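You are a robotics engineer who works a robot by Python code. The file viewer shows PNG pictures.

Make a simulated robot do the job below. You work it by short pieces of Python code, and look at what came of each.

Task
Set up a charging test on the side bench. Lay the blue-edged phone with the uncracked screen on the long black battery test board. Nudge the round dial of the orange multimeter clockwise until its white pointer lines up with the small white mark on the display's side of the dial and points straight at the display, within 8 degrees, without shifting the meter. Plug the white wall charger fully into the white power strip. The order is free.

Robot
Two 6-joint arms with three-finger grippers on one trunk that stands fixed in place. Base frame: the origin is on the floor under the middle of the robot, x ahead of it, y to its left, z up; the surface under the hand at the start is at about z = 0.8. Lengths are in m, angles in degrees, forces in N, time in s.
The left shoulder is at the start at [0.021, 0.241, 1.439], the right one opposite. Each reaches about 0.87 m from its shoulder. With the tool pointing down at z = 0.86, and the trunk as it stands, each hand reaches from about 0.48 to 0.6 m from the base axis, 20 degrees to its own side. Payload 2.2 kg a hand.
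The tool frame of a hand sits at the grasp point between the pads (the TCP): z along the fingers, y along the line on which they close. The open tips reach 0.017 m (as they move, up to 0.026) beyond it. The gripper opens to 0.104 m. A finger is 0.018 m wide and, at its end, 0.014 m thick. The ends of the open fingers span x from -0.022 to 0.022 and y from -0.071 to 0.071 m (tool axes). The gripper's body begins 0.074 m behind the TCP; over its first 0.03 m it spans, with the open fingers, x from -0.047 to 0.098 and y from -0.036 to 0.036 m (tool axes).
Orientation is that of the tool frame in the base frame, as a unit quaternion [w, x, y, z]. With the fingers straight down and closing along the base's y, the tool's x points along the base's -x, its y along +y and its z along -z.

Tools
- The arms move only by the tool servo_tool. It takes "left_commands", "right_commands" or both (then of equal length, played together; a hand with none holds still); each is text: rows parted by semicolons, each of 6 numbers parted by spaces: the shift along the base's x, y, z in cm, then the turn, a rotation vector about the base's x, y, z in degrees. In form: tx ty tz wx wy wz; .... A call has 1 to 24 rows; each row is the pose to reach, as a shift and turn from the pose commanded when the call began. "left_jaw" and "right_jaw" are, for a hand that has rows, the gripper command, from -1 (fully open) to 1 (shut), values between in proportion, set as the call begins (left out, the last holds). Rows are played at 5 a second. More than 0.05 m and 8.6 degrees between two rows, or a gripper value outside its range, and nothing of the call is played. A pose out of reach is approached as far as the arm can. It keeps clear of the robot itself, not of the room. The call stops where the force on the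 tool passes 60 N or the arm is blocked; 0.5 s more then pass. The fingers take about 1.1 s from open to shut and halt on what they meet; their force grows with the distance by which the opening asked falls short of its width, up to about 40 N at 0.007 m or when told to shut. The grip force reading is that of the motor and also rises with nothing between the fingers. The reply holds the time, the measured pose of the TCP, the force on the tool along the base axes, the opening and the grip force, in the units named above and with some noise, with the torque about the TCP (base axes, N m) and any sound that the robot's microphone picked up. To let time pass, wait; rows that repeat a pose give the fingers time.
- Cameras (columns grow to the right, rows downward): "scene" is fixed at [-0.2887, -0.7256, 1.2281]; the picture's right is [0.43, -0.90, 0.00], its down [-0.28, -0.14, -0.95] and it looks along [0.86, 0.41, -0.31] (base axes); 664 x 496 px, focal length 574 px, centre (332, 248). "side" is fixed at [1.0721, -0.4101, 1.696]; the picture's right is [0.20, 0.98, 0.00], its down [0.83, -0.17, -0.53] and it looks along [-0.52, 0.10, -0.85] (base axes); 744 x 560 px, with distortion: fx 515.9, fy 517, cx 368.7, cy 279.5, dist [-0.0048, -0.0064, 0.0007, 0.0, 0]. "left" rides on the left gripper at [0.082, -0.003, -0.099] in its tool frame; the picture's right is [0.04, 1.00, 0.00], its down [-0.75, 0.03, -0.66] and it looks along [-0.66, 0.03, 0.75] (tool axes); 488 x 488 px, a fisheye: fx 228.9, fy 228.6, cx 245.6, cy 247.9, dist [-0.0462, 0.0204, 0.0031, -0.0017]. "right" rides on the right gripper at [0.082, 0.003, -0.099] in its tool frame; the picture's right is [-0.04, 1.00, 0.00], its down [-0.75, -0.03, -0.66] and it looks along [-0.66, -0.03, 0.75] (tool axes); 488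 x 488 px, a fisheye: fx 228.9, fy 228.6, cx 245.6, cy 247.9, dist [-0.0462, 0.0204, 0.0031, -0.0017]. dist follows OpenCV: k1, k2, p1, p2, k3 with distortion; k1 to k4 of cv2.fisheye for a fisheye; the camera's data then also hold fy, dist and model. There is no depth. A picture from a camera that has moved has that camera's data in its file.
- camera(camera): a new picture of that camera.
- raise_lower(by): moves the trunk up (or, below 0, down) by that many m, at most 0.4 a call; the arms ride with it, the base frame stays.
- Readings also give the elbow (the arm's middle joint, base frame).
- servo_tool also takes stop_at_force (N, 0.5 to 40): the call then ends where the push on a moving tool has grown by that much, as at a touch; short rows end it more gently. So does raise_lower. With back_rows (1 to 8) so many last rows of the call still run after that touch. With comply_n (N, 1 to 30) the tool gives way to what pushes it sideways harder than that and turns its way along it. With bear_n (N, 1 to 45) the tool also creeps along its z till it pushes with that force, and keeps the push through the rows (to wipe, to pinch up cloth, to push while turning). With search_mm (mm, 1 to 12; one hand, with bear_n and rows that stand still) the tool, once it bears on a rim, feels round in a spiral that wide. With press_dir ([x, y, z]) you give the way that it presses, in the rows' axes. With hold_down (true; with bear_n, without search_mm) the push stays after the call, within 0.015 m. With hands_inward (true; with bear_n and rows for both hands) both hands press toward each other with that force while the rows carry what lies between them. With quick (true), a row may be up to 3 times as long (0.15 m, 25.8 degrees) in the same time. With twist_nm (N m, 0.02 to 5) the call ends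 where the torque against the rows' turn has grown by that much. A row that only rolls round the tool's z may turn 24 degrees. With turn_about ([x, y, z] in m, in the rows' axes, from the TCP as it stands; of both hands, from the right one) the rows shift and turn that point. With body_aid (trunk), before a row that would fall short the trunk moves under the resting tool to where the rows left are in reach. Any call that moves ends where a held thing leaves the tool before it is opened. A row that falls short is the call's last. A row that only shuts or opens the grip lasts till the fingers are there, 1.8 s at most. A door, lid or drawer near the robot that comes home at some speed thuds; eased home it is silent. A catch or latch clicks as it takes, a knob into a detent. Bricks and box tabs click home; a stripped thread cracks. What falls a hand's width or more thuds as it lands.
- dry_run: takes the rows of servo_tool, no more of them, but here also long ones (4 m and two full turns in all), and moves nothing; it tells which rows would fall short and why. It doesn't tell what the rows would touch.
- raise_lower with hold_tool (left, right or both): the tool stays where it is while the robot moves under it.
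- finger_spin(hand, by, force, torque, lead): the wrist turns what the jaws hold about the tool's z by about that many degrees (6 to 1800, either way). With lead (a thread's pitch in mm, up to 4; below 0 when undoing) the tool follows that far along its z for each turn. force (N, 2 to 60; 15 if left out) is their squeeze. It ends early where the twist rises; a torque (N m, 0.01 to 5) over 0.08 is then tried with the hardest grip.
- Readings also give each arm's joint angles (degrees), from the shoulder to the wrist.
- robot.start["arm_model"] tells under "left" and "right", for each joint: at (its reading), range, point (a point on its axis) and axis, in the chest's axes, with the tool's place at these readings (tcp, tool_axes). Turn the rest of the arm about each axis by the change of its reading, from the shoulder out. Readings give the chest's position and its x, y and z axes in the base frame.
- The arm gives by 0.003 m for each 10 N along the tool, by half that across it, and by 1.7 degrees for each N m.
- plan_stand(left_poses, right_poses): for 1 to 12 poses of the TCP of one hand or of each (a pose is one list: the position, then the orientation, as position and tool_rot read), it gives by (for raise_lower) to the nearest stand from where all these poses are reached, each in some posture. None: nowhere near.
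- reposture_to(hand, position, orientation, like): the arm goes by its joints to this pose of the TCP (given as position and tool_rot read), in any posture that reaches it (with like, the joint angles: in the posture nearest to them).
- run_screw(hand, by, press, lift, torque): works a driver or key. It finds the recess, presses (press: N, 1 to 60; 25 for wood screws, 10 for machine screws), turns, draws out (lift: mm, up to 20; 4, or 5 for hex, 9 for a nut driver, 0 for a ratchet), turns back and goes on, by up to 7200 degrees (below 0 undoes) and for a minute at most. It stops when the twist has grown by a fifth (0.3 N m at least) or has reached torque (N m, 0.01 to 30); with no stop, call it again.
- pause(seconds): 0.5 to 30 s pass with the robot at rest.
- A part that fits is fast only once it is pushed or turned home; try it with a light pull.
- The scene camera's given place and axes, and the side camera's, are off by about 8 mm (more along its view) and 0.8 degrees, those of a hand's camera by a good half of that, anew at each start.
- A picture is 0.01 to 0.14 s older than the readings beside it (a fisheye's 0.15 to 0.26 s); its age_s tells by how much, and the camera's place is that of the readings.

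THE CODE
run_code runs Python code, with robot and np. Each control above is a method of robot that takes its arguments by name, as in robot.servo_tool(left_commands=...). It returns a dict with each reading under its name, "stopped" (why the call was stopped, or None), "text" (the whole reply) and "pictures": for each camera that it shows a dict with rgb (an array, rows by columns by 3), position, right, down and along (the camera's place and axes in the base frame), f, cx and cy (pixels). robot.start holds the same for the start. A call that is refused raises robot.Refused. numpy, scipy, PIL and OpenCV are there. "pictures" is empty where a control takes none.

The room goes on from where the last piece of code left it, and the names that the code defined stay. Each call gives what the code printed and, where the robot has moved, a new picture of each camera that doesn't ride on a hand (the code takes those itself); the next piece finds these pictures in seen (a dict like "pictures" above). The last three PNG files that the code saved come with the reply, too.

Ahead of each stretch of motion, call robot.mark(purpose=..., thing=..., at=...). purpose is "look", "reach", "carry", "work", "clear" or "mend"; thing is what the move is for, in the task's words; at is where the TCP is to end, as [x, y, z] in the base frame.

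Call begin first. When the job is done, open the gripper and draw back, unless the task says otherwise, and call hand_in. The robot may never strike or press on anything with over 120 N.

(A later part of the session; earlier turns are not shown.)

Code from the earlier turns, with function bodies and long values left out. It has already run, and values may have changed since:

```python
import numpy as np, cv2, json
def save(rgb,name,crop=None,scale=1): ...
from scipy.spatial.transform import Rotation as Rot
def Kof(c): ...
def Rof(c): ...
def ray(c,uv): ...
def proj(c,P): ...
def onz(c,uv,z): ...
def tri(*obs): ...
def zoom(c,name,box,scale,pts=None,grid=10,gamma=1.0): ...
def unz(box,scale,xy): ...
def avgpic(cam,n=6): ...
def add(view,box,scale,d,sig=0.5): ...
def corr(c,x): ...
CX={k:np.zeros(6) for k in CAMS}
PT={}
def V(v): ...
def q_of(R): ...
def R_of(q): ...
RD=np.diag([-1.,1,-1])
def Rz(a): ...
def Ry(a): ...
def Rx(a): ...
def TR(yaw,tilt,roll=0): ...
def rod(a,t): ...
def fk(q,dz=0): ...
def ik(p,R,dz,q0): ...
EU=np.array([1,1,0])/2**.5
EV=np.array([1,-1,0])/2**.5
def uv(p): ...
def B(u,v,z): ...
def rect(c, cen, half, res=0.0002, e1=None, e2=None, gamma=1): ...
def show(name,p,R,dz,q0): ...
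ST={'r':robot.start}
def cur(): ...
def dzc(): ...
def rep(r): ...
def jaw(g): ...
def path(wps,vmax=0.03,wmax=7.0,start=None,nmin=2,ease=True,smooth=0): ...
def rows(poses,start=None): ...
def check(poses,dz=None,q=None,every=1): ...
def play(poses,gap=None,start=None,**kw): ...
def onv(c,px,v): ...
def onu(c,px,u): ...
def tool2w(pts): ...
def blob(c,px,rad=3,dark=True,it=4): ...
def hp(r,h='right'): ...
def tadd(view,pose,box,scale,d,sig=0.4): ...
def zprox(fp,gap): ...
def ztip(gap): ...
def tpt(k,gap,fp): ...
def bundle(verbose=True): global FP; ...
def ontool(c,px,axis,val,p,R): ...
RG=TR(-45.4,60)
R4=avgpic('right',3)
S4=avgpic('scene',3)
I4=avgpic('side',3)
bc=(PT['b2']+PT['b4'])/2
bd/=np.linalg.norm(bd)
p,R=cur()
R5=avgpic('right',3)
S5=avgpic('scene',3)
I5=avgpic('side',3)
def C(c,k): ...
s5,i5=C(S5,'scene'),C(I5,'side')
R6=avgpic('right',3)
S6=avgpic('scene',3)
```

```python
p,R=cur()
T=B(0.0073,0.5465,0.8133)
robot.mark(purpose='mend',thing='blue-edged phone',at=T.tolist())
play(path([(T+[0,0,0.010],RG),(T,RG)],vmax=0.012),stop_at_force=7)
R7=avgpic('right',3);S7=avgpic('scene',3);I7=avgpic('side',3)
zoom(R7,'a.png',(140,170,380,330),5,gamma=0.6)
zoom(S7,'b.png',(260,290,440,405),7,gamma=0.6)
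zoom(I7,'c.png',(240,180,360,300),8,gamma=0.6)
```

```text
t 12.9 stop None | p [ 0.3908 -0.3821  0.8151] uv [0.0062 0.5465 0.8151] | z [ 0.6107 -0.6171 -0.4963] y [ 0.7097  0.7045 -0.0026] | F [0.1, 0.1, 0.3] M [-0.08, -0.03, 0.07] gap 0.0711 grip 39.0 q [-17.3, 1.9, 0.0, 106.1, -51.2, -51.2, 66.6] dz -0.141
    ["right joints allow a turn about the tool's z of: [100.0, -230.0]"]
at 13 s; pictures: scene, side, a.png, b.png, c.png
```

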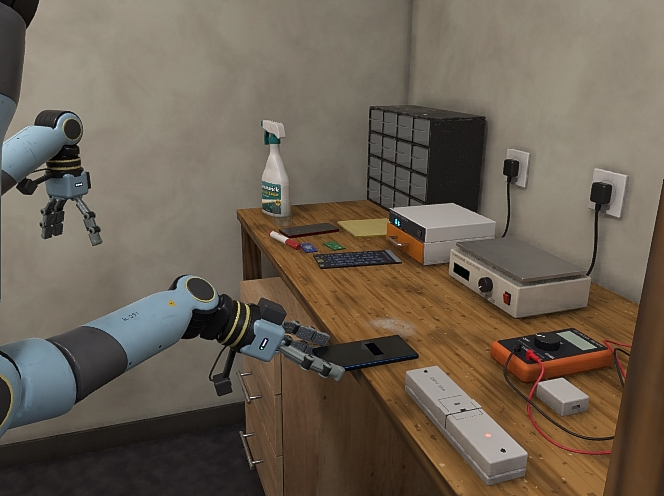

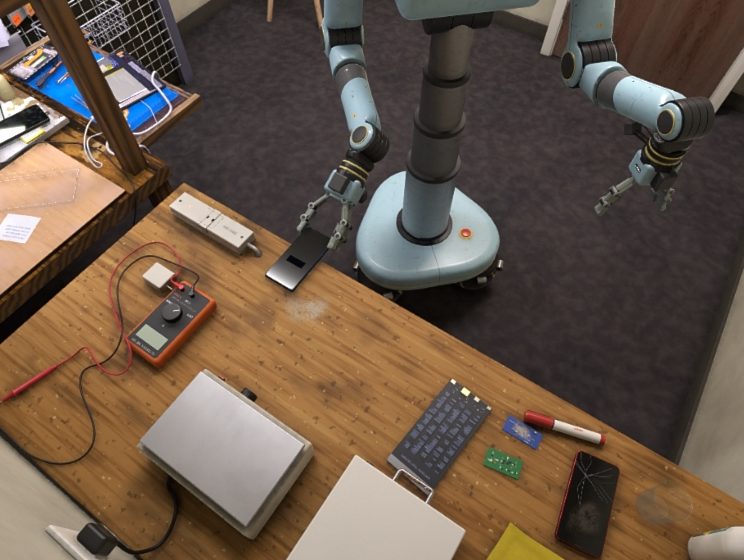

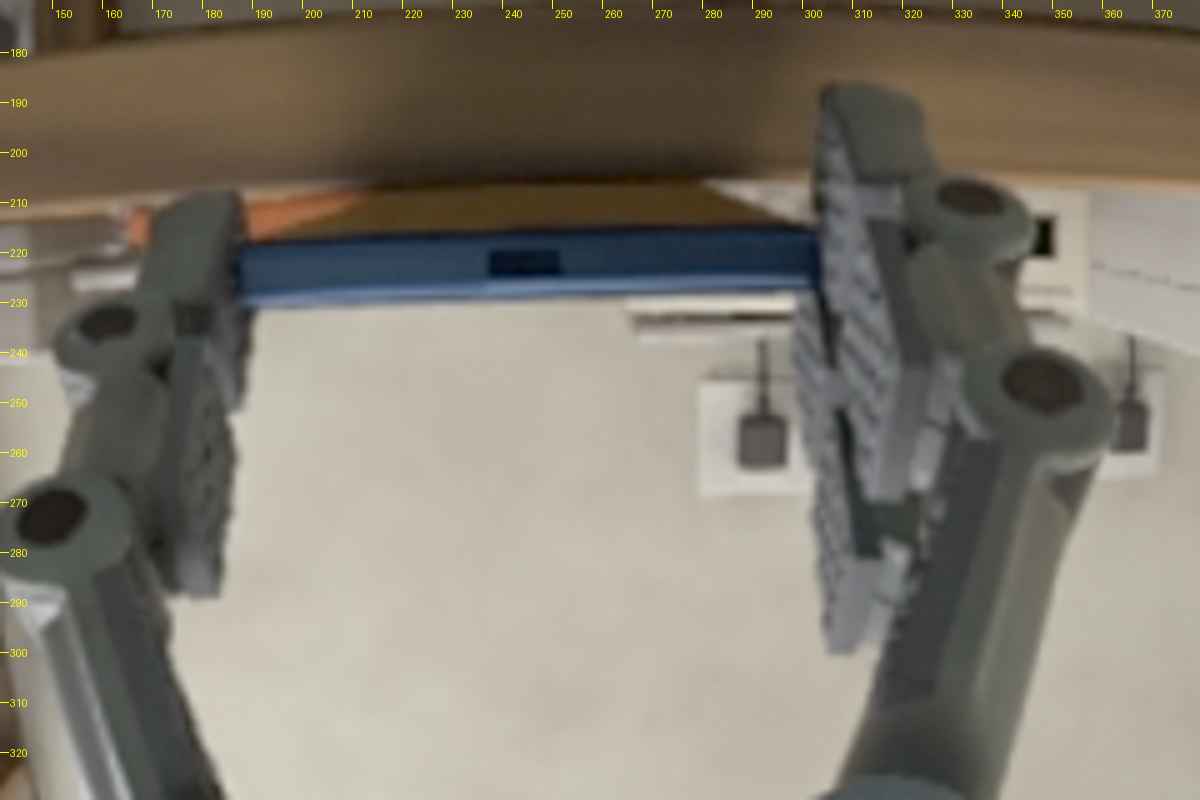

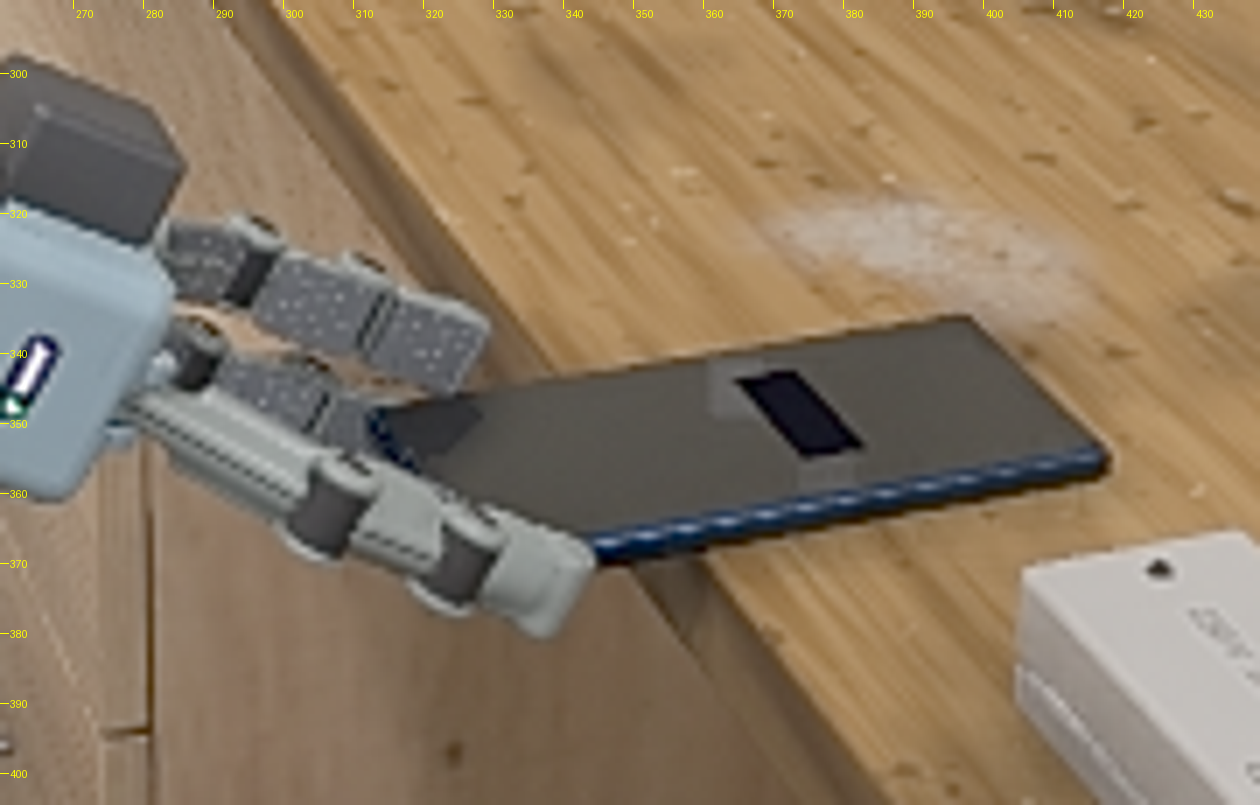

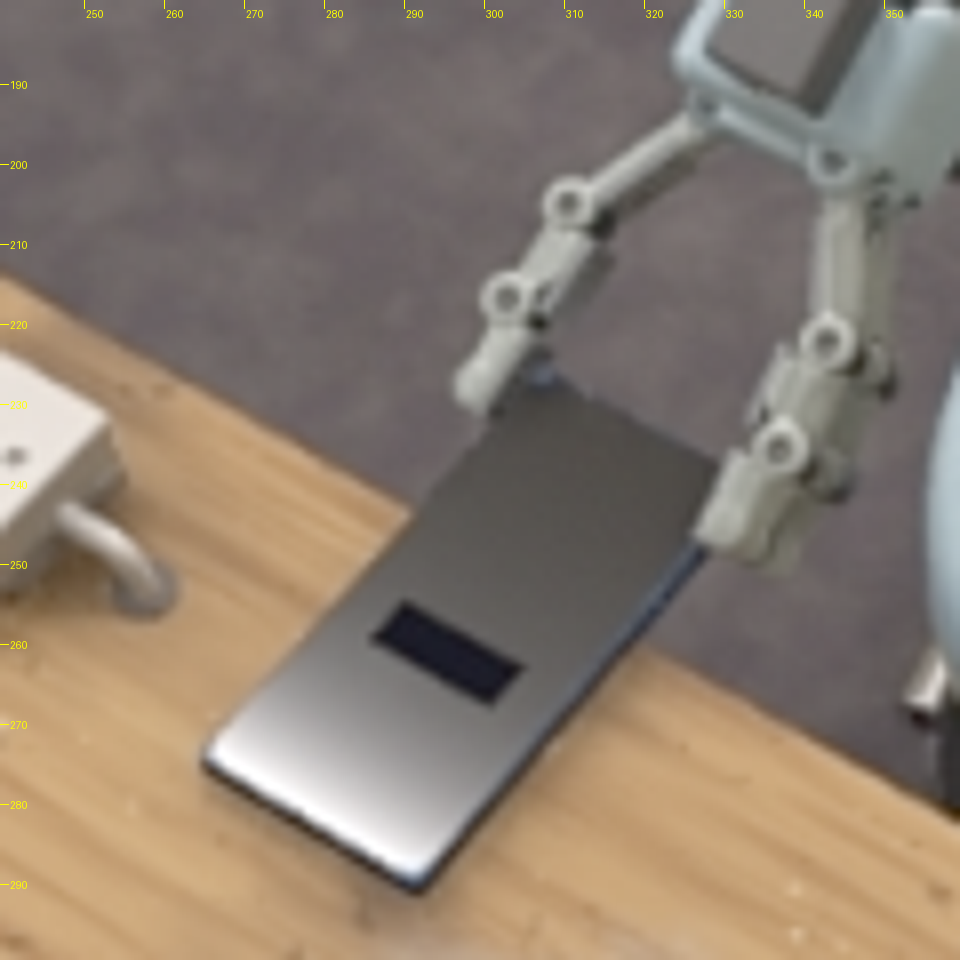

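```python
G2=B(0.0066,0.5800,0.8175)
robot.mark(purpose='mend',thing='blue-edged phone',at=G2.tolist())
rep(robot.servo_tool(right_commands='0 0 0 0 0 0',right_jaw=jaw(0.085)))
play(path([(G2,RG)],vmax=0.012),stop_at_force=6)
R8=avgpic('right',3);S8=avgpic('scene',3);I8=avgpic('side',3)
zoom(R8,'a.png',(140,170,380,330),5,gamma=0.6)
zoom(S8,'b.png',(260,290,440,405),7,gamma=0.6)
zoom(I8,'c.png',(240,180,360,300),8,gamma=0.6)
```

```text
t 13.5 stop None | p [ 0.3909 -0.3822  0.8149] uv [0.0062 0.5467 0.8149] | z [ 0.6107 -0.6171 -0.4963] y [ 0.7097  0.7045 -0.0026] | F [-0.7, -0.1, 0.1] M [0.02, 0.01, -0.02] gap 0.0853 grip 0.0 q [-17.2, 2.0, 0.0, 106.0, -51.2, -51.2, 66.6] dz -0.141
    ['right_mean force: [0.13, -0.23, 0.02]', "right joints allow a turn about the tool's z of: [100.0, -230.0]"]
t 15.4 stop None | p [ 0.4144 -0.4041  0.8171] uv [0.0073 0.5788 0.8171] | z [ 0.6066 -0.6138 -0.5053] y [ 0.7108  0.7034 -0.001 ] | F [0.0, -0.4, 0.0] M [0.01, -0.02, 0.02] gap 0.0853 grip 0.0 q [-13.4, 6.4, 0.0, 103.5, -45.8, -52.9, 65.8] dz -0.141
    ["right joints allow a turn about the tool's z of: [100.0, -230.0]"]
at 15 s; pictures: scene, side, a.png, b.png, c.png
```

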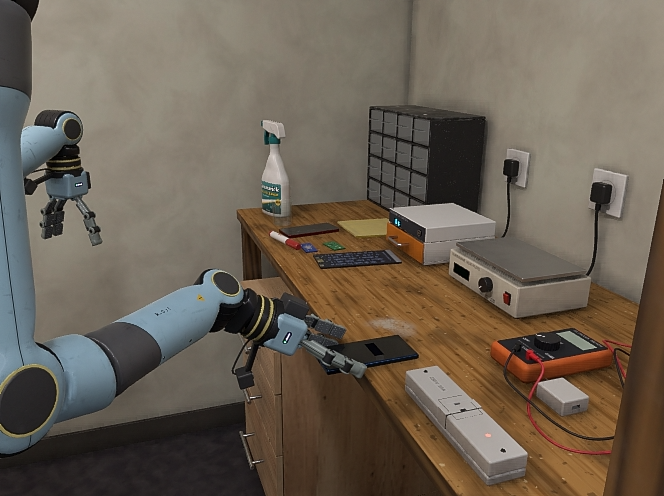

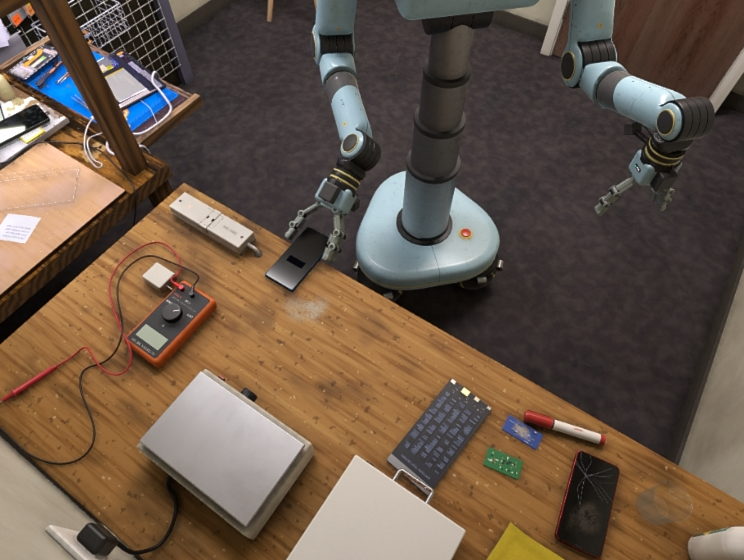

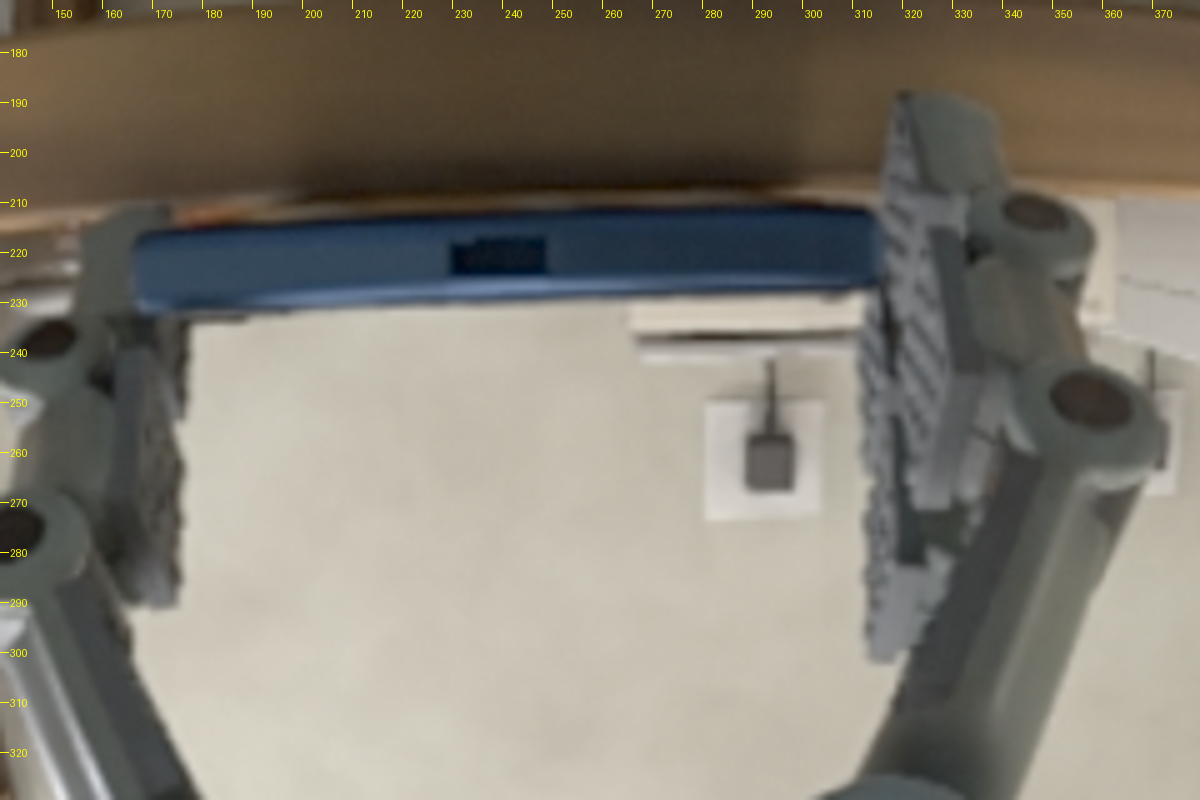

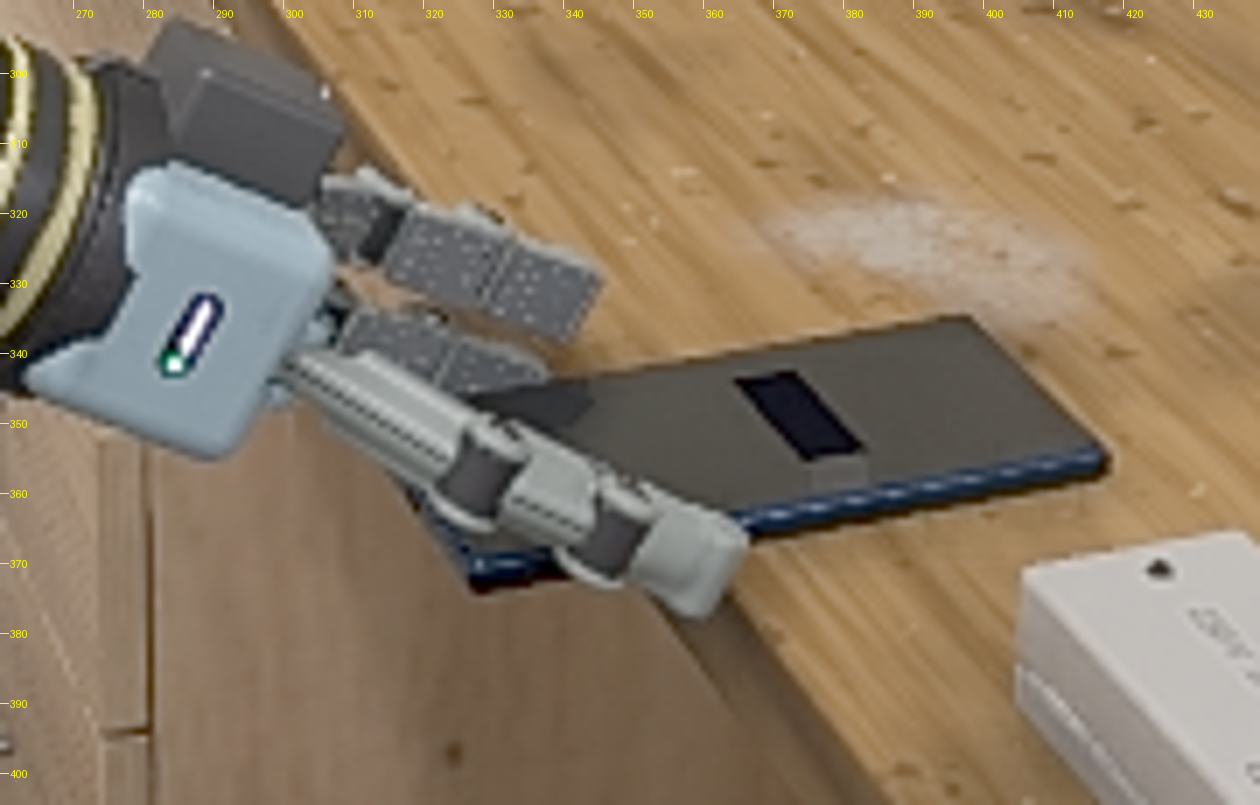

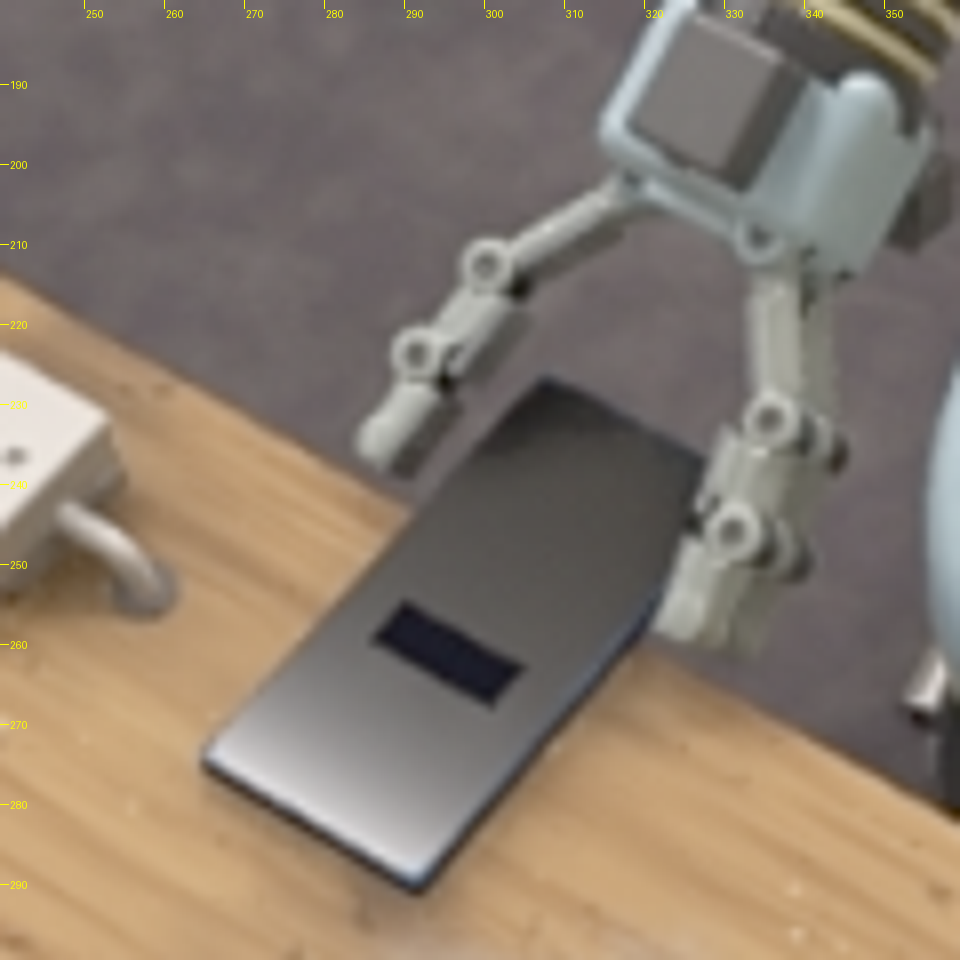

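```python
r=rep(robot.servo_tool(right_commands='0 0 0 0 0 0',right_jaw=1));ST8=r
if 0.066<r['right_finger_gap']<0.075:
    robot.mark(purpose='carry',thing='blue-edged phone',at=[0.806,-0.212,0.836])
    p,R=cur()
    play(path([(p+[0,0,0.025],R),(p+[0,0,0.043]+0.012*EU,R)],vmax=0.012))
R9=avgpic('right',3);S9=avgpic('scene',3);I9=avgpic('side',3);ST9=ST['r']
zoom(R9,'a.png',(140,150,380,310),5,gamma=0.6)
zoom(S9,'b.png',(260,260,440,375),7,gamma=0.6)
zoom(I9,'c.png',(250,180,370,300),8,gamma=0.6)
```

```text
t 16.4 stop None | p [ 0.4147 -0.4042  0.8167] uv [0.0074 0.579  0.8167] | z [ 0.6103 -0.6106 -0.5047] y [0.7081 0.7061 0.002 ] | F [-0.6, 0.1, 1.3] M [0.07, -0.07, 0.02] gap 0.0739 grip 38.8 q [-13.3, 6.4, 0.0, 103.5, -45.7, -52.8, 65.9] dz -0.141
    ['right_mean force: [-0.05, -0.13, 0.1]', "right joints allow a turn about the tool's z of: [100.0, -230.0]"]
t 18.0 stop None | p [ 0.4242 -0.3959  0.8607] uv [0.02   0.5799 0.8607] | z [ 0.6065 -0.6146 -0.5043] y [ 0.7103  0.7038 -0.0035] | F [0.2, 0.1, -1.3] M [0.02, 0.04, 0.0] gap 0.0745 grip 38.2 q [-12.0, 5.3, 0.0, 110.3, -42.8, -58.6, 58.4] dz -0.141
    ["right joints allow a turn about the tool's z of: [110.0, -230.0]"]
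at 18 s; pictures: scene, side, a.png, b.png, c.png
```

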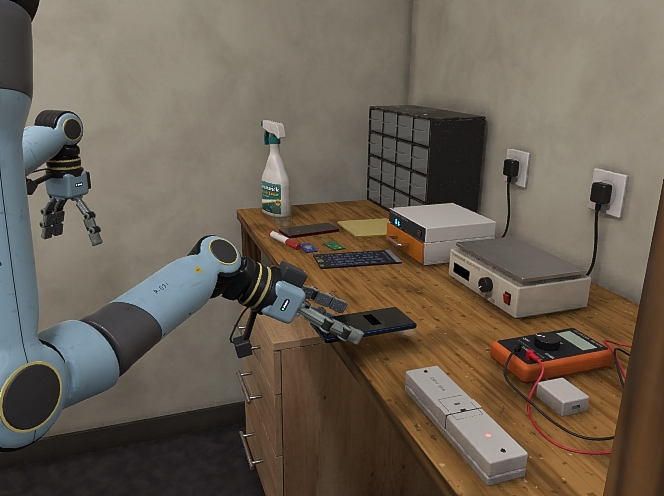

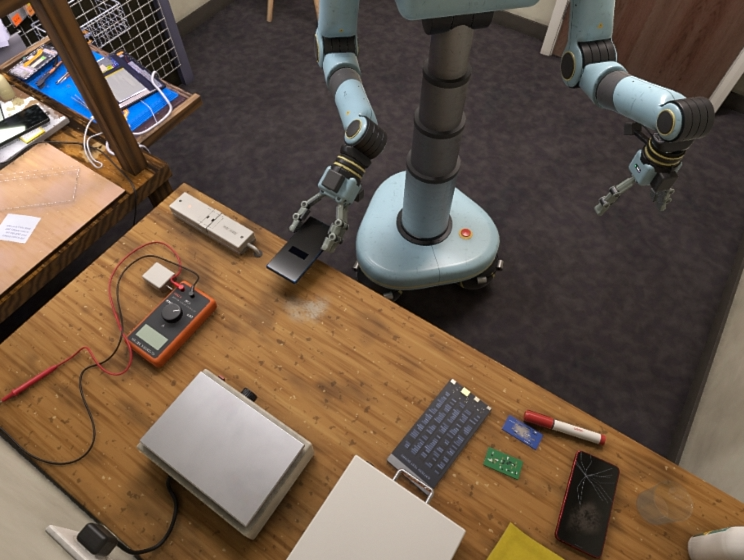

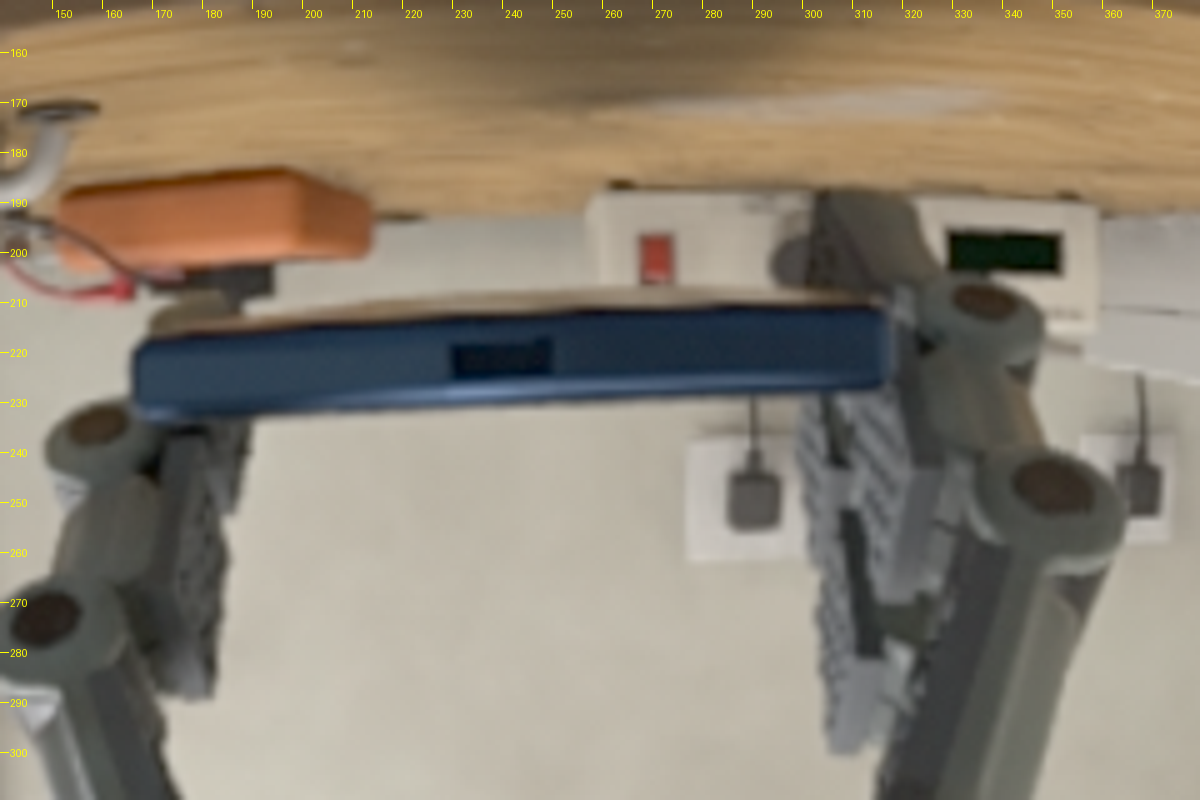

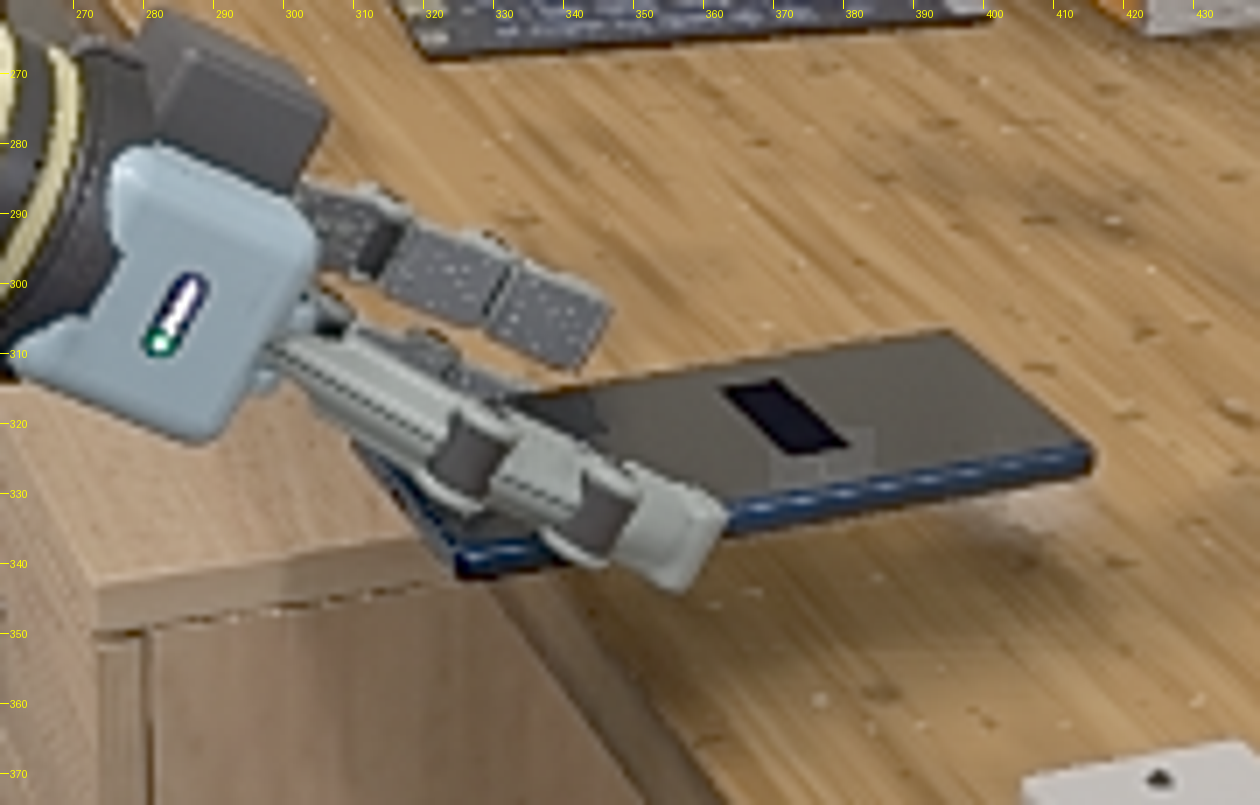

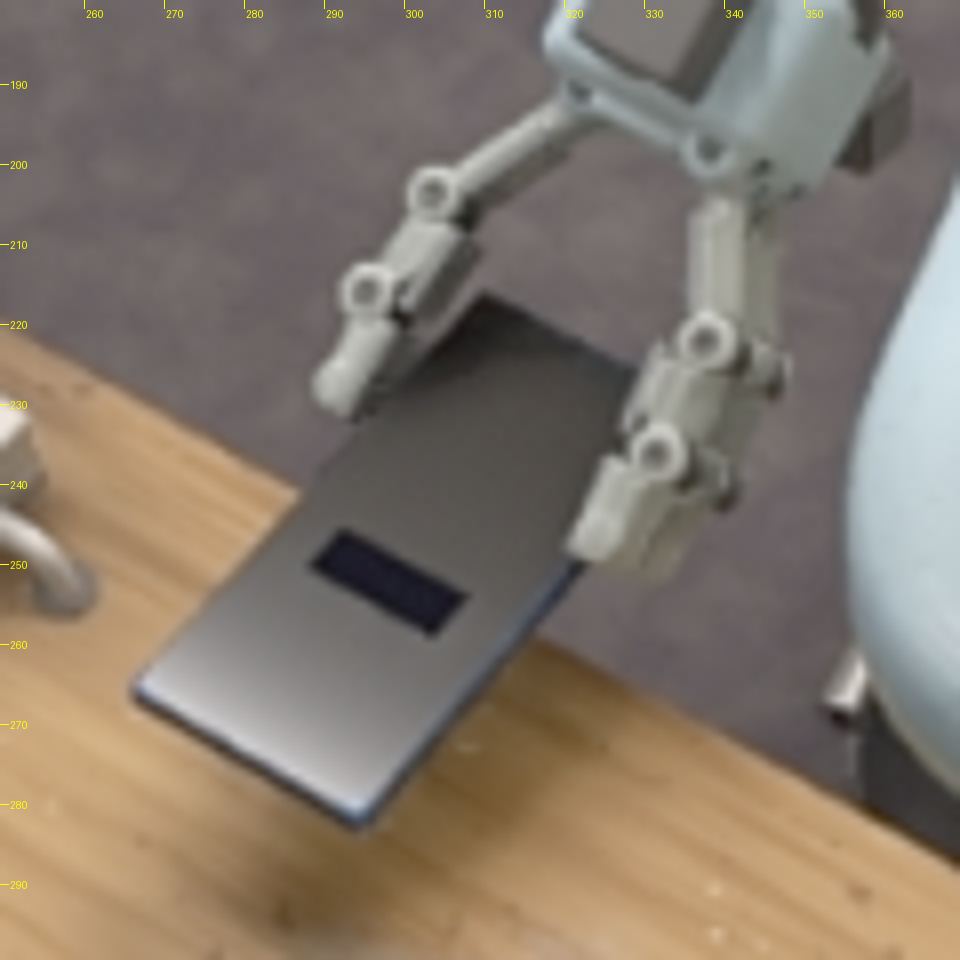

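```python
s9,i9=C(S9,'scene'),C(I9,'side')
Pn={}
for n,a,b in [('k1',(795,457),(342,529)),('k2',(719,387),(469,596)),('k3',(775,378),(437,638)),('k4',(852,447),(307,570)),('p4',(1093,447),(131,688)),('p3',(948,329),(362,824)),('p1',(462,552),(484,294))]:
    P,e=tri((s9,unz((260,260),7,a)),(i9,unz((250,180),8,b)));Pn[n]=P;print(n,uv(P),e)
A=np.array([PT[n] for n in Pn]);Bn=np.array(list(Pn.values()))
rr,_=Rot.align_vectors(Bn-Bn.mean(0),A-A.mean(0));print(np.degrees(rr.as_rotvec()))
p,R=cur()
PH={n:R.T@(rr.apply(PT[n]-[0,0,0.008]-A.mean(0))+Bn.mean(0)-p) for n in ['p1','p2','p3','p4']}
PHc=np.mean(list(PH.values()),0);print(PH,PHc)
bn=np.array([-bd[1],bd[0],0])
for psi in (-32,-34,-36):
    Rp=TR(psi,57);c=bc-0.013*bd-0.002*bn
    pp=c-Rp@PHc;pp[2]=0.8045+0.031
    show('psi %d'%psi,pp,Rp,-0.45,[60,0,0,50,-40,-50,0])
    print('  ',pp,uv(pp),[np.round([(w-bc)@bd,(w-bc)@bn,w[2]],4) for w in [pp+Rp@x for x in list(PH.values())+[np.array([0.022,0.04,0.022]),np.array([0.009,-0.04,0.022])]]],'cam',uv(pp+Rp@[0.093,0,-0.099]),uv(pp+Rp@[0.109,0,-0.117]))
MID=B(0.15,0.645,0.865)
ps=path([(MID,TR(-42,60))],vmax=0.025)
q=check(ps,every=3)
show('mid low',MID,TR(-42,60),-0.45,q)
```

```text
k1 [0.0015 0.631  0.8531] [0.2, 0.2]
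k2 [0.0402 0.6293 0.8529] [0.0, 0.0]
k3 [0.0412 0.6435 0.8527] [0.1, 0.1]
k4 [0.0021 0.6452 0.853 ] [0.2, 0.2]
p4 [-0.0124  0.6963  0.852 ] [0.1, 0.1]
p3 [0.058  0.695  0.8506] [0.3, 0.3]
p1 [-0.0151  0.5498  0.8512] [0.5, 0.5]
[-0.2201  0.3008  1.6628]
{'p1': array([ 0.0295, -0.0358, -0.0173]), 'p2': array([ 0.0311,  0.0341, -0.0196]), 'p3': array([-0.0432,  0.038 ,  0.1075]), 'p4': array([-0.0446, -0.032 ,  0.1092])} [-0.0068  0.0011  0.0449]
psi -32 dz -0.45 [ 69. -11.   0.  35. -43. -62.  46.] err 0.0 elbow [ 0.346 -0.175  0.899] wrist [ 0.656 -0.121  0.951] d 0.647
   [ 0.8065 -0.2152  0.8355] [0.4181 0.7224 0.8355] [array([-0.0689, -0.0605,  0.8202]), array([-0.0945,  0.0046,  0.8201]), array([0.0431, 0.0567, 0.8132]), array([ 0.0682, -0.0088,  0.8134]), array([-0.0588,  0.0233,  0.8051]), array([-0.0258, -0.0499,  0.816 ])] cam [0.3881 0.5922 0.8114] [0.3827 0.569  0.8078]
psi -34 dz -0.45 [ 72. -12.   0.  31. -45. -62.  50.] err 0.0 elbow [ 0.349 -0.172  0.912] wrist [ 0.66  -0.114  0.951] d 0.653
   [ 0.8073 -0.2139  0.8355] [0.4195 0.7221 0.8355] [array([-0.0709, -0.0585,  0.8202]), array([-0.0942,  0.0075,  0.8201]), array([0.0452, 0.0547, 0.8132]), array([ 0.068 , -0.0116,  0.8134]), array([-0.0579,  0.0249,  0.8051]), array([-0.0274, -0.0495,  0.816 ])] cam [0.394  0.5909 0.8114] [0.3895 0.5675 0.8078]
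psi -36 dz -0.45 [ 75. -12.   0.  24. -47. -61.  55.] err 0.0 elbow [ 0.353 -0.17   0.931] wrist [ 0.664 -0.108  0.951] d 0.658
   [ 0.8081 -0.2127  0.8355] [0.421  0.7218 0.8355] [array([-0.0728, -0.0565,  0.8202]), array([-0.0939,  0.0103,  0.8201]), array([0.0471, 0.0526, 0.8132]), array([ 0.0676, -0.0144,  0.8134]), array([-0.0569,  0.0264,  0.8051]), array([-0.0291, -0.0489,  0.816 ])] cam [0.4001 0.5898 0.8114] [0.3963 0.5663 0.8078]
0 [0.0281 0.584  0.861 ] [-11.   5.   0. 108. -43. -58.  58.] e 0.0 elb [-0.01 -0.27  0.96] wr [ 0.3  -0.26  0.97] d 0.436
3 [0.085  0.6124 0.8629] [ -1.   1.   0.  99. -45. -57.  55.] e 0.0 elb [ 0.04 -0.25  0.96] wr [ 0.36 -0.25  0.97] d 0.473
6 [0.1419 0.6409 0.8647] [  8.  -2.   0.  89. -47. -55.  55.] e 0.0 elb [ 0.1  -0.23  0.96] wr [ 0.42 -0.23  0.97] d 0.515
7 [0.15  0.645 0.865] [ 10.  -2.   0.  87. -48. -54.  55.] e 0.0 elb [ 0.11 -0.23  0.97] wr [ 0.43 -0.23  0.97] d 0.521
mid low dz -0.45 [ 33.  -3.   0. 115. -39. -94.  20.] err 0.0 elbow [ 0.232 -0.22   0.719] wrist [ 0.426 -0.227  0.971] d 0.406
at 18 s; pictures: none, as the robot has not moved
```

```python
RP=TR(-33.5,57);PL=bc-0.009*bd-0.001*bn-RP@PHc;PL[2]=0.8355
robot.mark(purpose='carry',thing='blue-edged phone',at=PL.tolist())
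MID=B(0.27,0.675,0.868)
ps=path([(MID,TR(-38,60))],vmax=0.025)
check(ps,every=20)
r=play(ps)
if r['stopped'] is None:
    rep(robot.raise_lower(by=-0.31,hold_tool='right'))
R10=avgpic('right',3)
zoom(R10,'a.png',(100,100,400,300),4,gamma=0.6)
```

```text
0 [0.0288 0.5832 0.861 ] [-11.   4.   0. 108. -43. -58.  57.] e 0.0 elb [-0.01 -0.27  0.96] wr [ 0.3  -0.26  0.97] d 0.436
12 [0.27  0.675 0.868] [ 28.  -7.   0.  60. -57. -49.  62.] e 0.0 elb [ 0.21 -0.2   1.01] wr [ 0.52 -0.17  0.97] d 0.602
t 21.6 stop None | p [ 0.6668 -0.2853  0.8673] uv [0.2698 0.6732 0.8673] | z [ 0.6816 -0.5365 -0.4975] y [0.6202 0.7844 0.0038] | F [0.1, -0.6, -1.4] M [0.07, 0.08, -0.01] gap 0.0745 grip 38.5 q [28.0, -7.6, 0.0, 62.0, -56.6, -48.9, 62.0] dz -0.141
    ["right joints allow a turn about the tool's z of: [110.0, -230.0]"]
t 27.3 stop None | p [ 0.6674 -0.2856  0.8666] uv [0.27   0.6739 0.8666] | z [ 0.6806 -0.5365 -0.4989] y [0.6205 0.7842 0.0033] | F [0.4, 0.0, -2.0] M [0.05, 0.07, 0.0] gap 0.0745 grip 38.4 q [50.9, -13.8, 0.0, 105.6, -45.5, -87.0, 19.1] dz -0.451
    ['the left hand was carried 0.032 m aside']
at 27 s; pictures: scene, side, a.png
```

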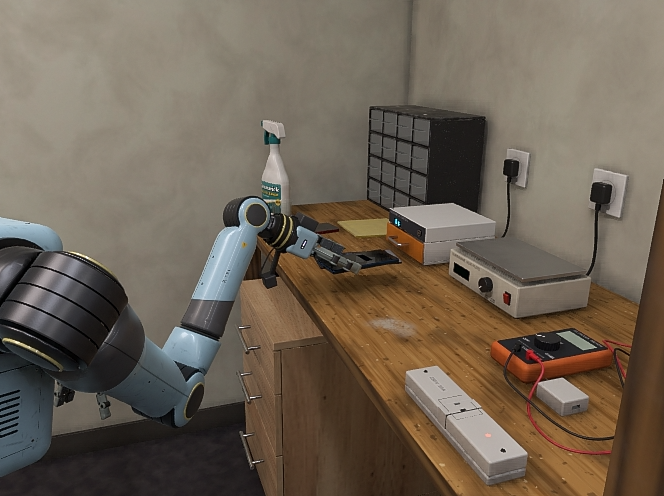

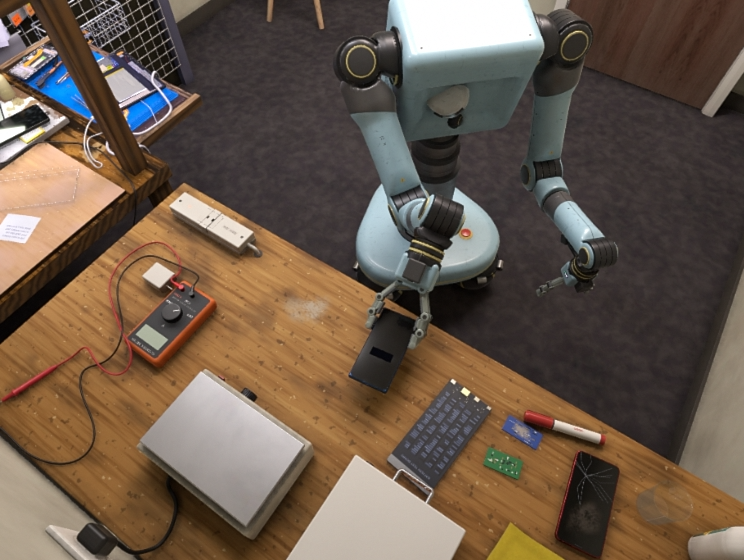

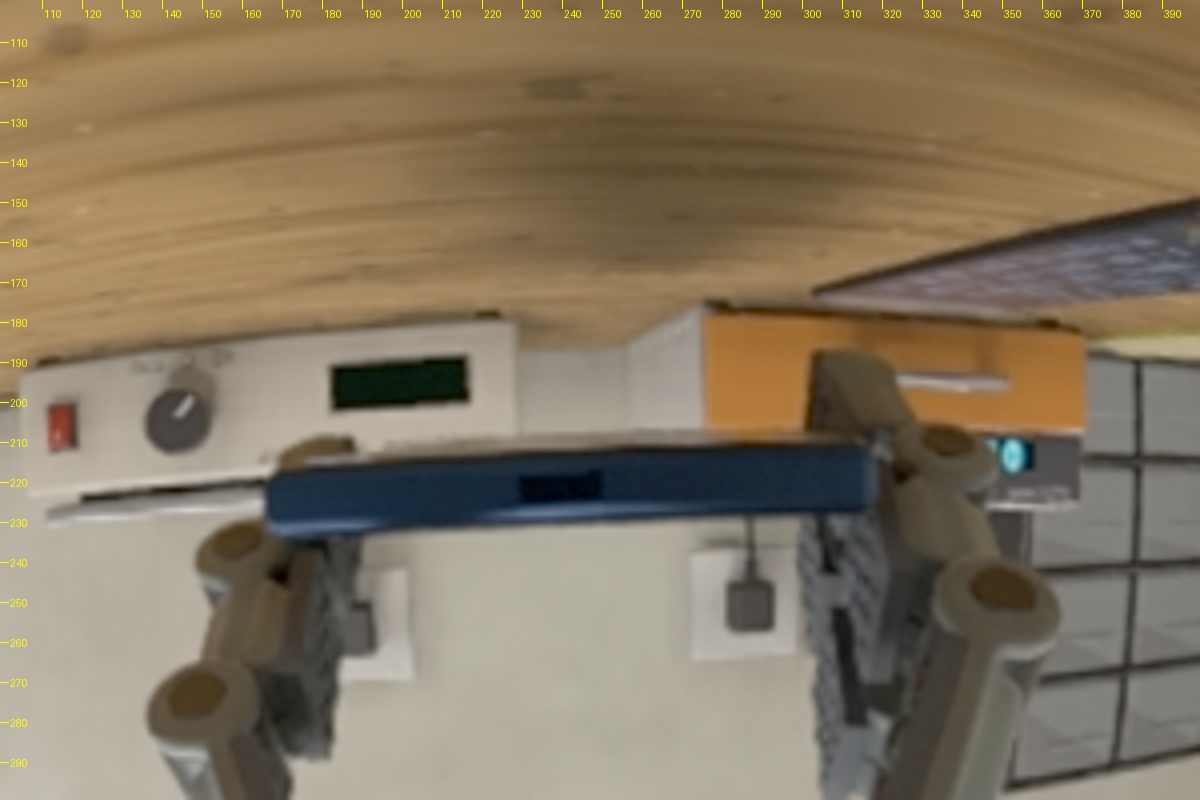

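```python
def RPl(psi,th,ro): return Rz(psi)@Rx(ro)@Ry(-th)@RD
for psi in (-34,-36,-38):
    Rp=RPl(psi,57,6);c=bc-0.009*bd-0.001*bn
    pp=c-Rp@PHc;pp[2]=0.8045-(Rp@[0.022,0.036,0.022])[2]
    show('psi %d'%psi,pp,Rp,dzc(),[60,0,0,50,-40,-50,0])
    print('  ',pp,uv(pp),[np.round([(w-bc)@bd,(w-bc)@bn,w[2]],4) for w in [pp+Rp@x for x in list(PH.values())+[np.array([0.022,0.036,0.022]),np.array([0.009,-0.045,0.022])]]],'cam',uv(pp+Rp@[0.093,0,-0.099]),uv(pp+Rp@[0.109,0,-0.117]))
    ps=path([(pp+[0,0,0.028]-0.012*EU,Rp),(pp+[0,0,0.012],Rp),(pp-[0,0,0.002],Rp)],vmax=0.022)
    print(robot.dry_run(right_commands=rows(ps))['text'])
print(ST['r']['left_position'])
```

```text
psi -34 dz -0.4505 [ 68. -11.   0.  37. -41. -61.  51.] err 0.0 elbow [ 0.345 -0.178  0.893] wrist [ 0.655 -0.129  0.946] d 0.646
   [ 0.8095 -0.2181  0.831 ] [0.4182 0.7266 0.831 ] [array([-0.0668, -0.0577,  0.812 ]), array([-0.0901,  0.008 ,  0.8193]), array([0.0491, 0.0558, 0.8128]), array([ 0.0718, -0.0101,  0.8057]), array([-0.053 ,  0.023 ,  0.8045]), array([-0.022 , -0.0529,  0.8069])] cam [0.3952 0.5949 0.8071] [0.391  0.5714 0.8035]
every row is in reach
psi -36 dz -0.4505 [ 70. -11.   0.  32. -44. -61.  55.] err 0.0 elbow [ 0.348 -0.176  0.905] wrist [ 0.659 -0.122  0.946] d 0.651
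   [ 0.8102 -0.2168  0.831 ] [0.4196 0.7262 0.831 ] [array([-0.0688, -0.0556,  0.812 ]), array([-0.0897,  0.0108,  0.8193]), array([0.0511, 0.0538, 0.8128]), array([ 0.0714, -0.0129,  0.8057]), array([-0.0521,  0.0245,  0.8045]), array([-0.0238, -0.0524,  0.8069])] cam [0.4012 0.5938 0.8071] [0.3978 0.5702 0.8035]
every row is in reach
psi -38 dz -0.4505 [ 73. -11.   0.  27. -46. -60.  60.] err 0.0 elbow [ 0.352 -0.174  0.921] wrist [ 0.663 -0.116  0.946] d 0.656
   [ 0.811  -0.2156  0.831 ] [0.421  0.7259 0.831 ] [array([-0.0706, -0.0535,  0.812 ]), array([-0.0893,  0.0136,  0.8193]), array([0.0529, 0.0516, 0.8128]), array([ 0.071 , -0.0157,  0.8057]), array([-0.0512,  0.026 ,  0.8045]), array([-0.0256, -0.0519,  0.8069])] cam [0.4072 0.5929 0.8071] [0.4047 0.5692 0.8035]
every row is in reach
[0.4674, 0.2408, 0.5039]
at 27 s; pictures: scene, side
```

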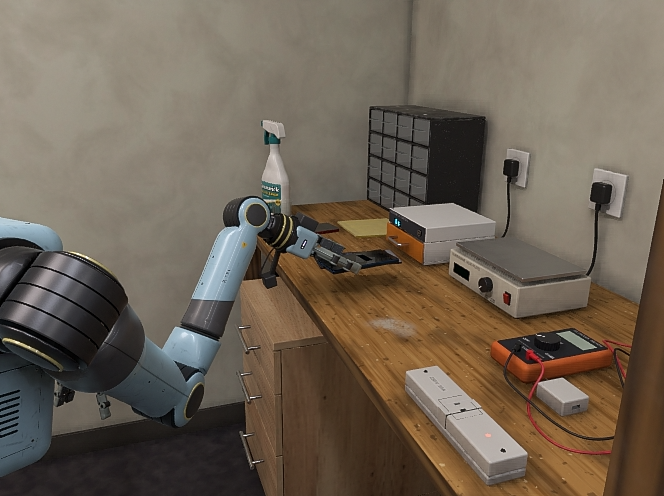

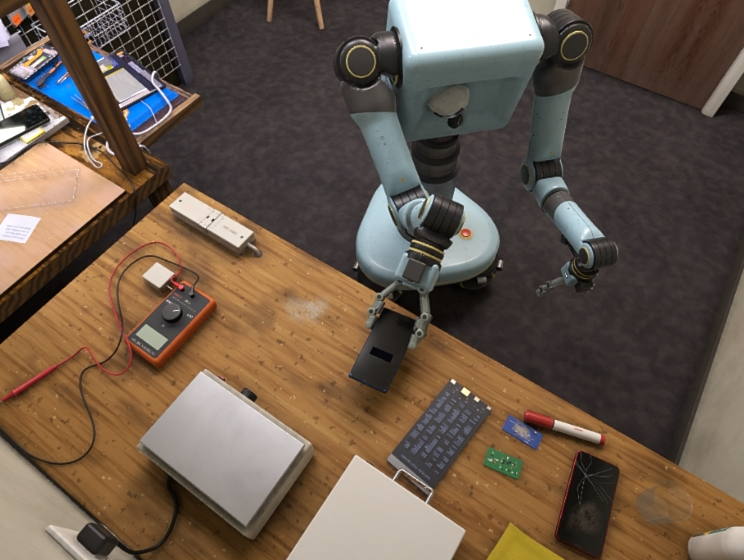

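```python
RP=RPl(-38,57,6);PL=bc-0.009*bd-0.0005*bn-RP@PHc;PL[2]=0.831
robot.mark(purpose='carry',thing='blue-edged phone',at=PL.tolist())
r=play(path([(PL+[0,0,0.030]-0.015*EU-0.005*EV,RP),(PL+[0,0,0.008],RP)],vmax=0.02,smooth=0.7))
if r['stopped'] is None:
    play(path([(PL-[0,0,0.001],RP)],vmax=0.0015,ease=False),stop_at_force=3)
R11=avgpic('right',3);S11=avgpic('scene',3);I11=avgpic('side',3)
zoom(R11,'a.png',(100,130,400,300),4,gamma=0.6)
zoom(S11,'b.png',(260,200,420,300),7,gamma=0.6)
zoom(I11,'c.png',(370,330,550,510),5,gamma=0.6)
```

```text
t 29.8 stop None | p [ 0.8116 -0.2147  0.8395] uv [0.4221 0.7257 0.8395] | z [ 0.7019 -0.4662 -0.5386] y [0.6062 0.7879 0.1081] | F [-0.2, 0.0, -1.6] M [0.03, 0.04, 0.02] gap 0.0745 grip 38.0 q [69.9, -14.0, 0.0, 62.2, -44.3, -73.1, 44.3] dz -0.451
    ["right joints allow a turn about the tool's z of: [120.0, -210.0]"]
t 32.0 stop stopped in row 7 (right hand): the force on the tool changed by as much as was asked; the commanded pose now lies on the row's line, as far along as the tool got | p [ 0.8114 -0.2161  0.8307] uv [0.4209 0.7266 0.8307] | z [ 0.6972 -0.4727 -0.539 ] y [0.614  0.7818 0.1085] | F [-0.9, -0.3, -0.3] M [0.11, 0.03, 0.04] gap 0.0745 grip 39.0 q [69.1, -13.9, 0.0, 62.0, -44.6, -72.5, 45.2] dz -0.451
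    ["right joints allow a turn about the tool's z of: [120.0, -210.0]", "stopped in row 7 (right hand): the force on the tool changed by as much as was asked; the commanded pose now lies on the row's line, as far along as the tool got"]
at 32 s; pictures: scene, side, a.png, b.png, c.png
```

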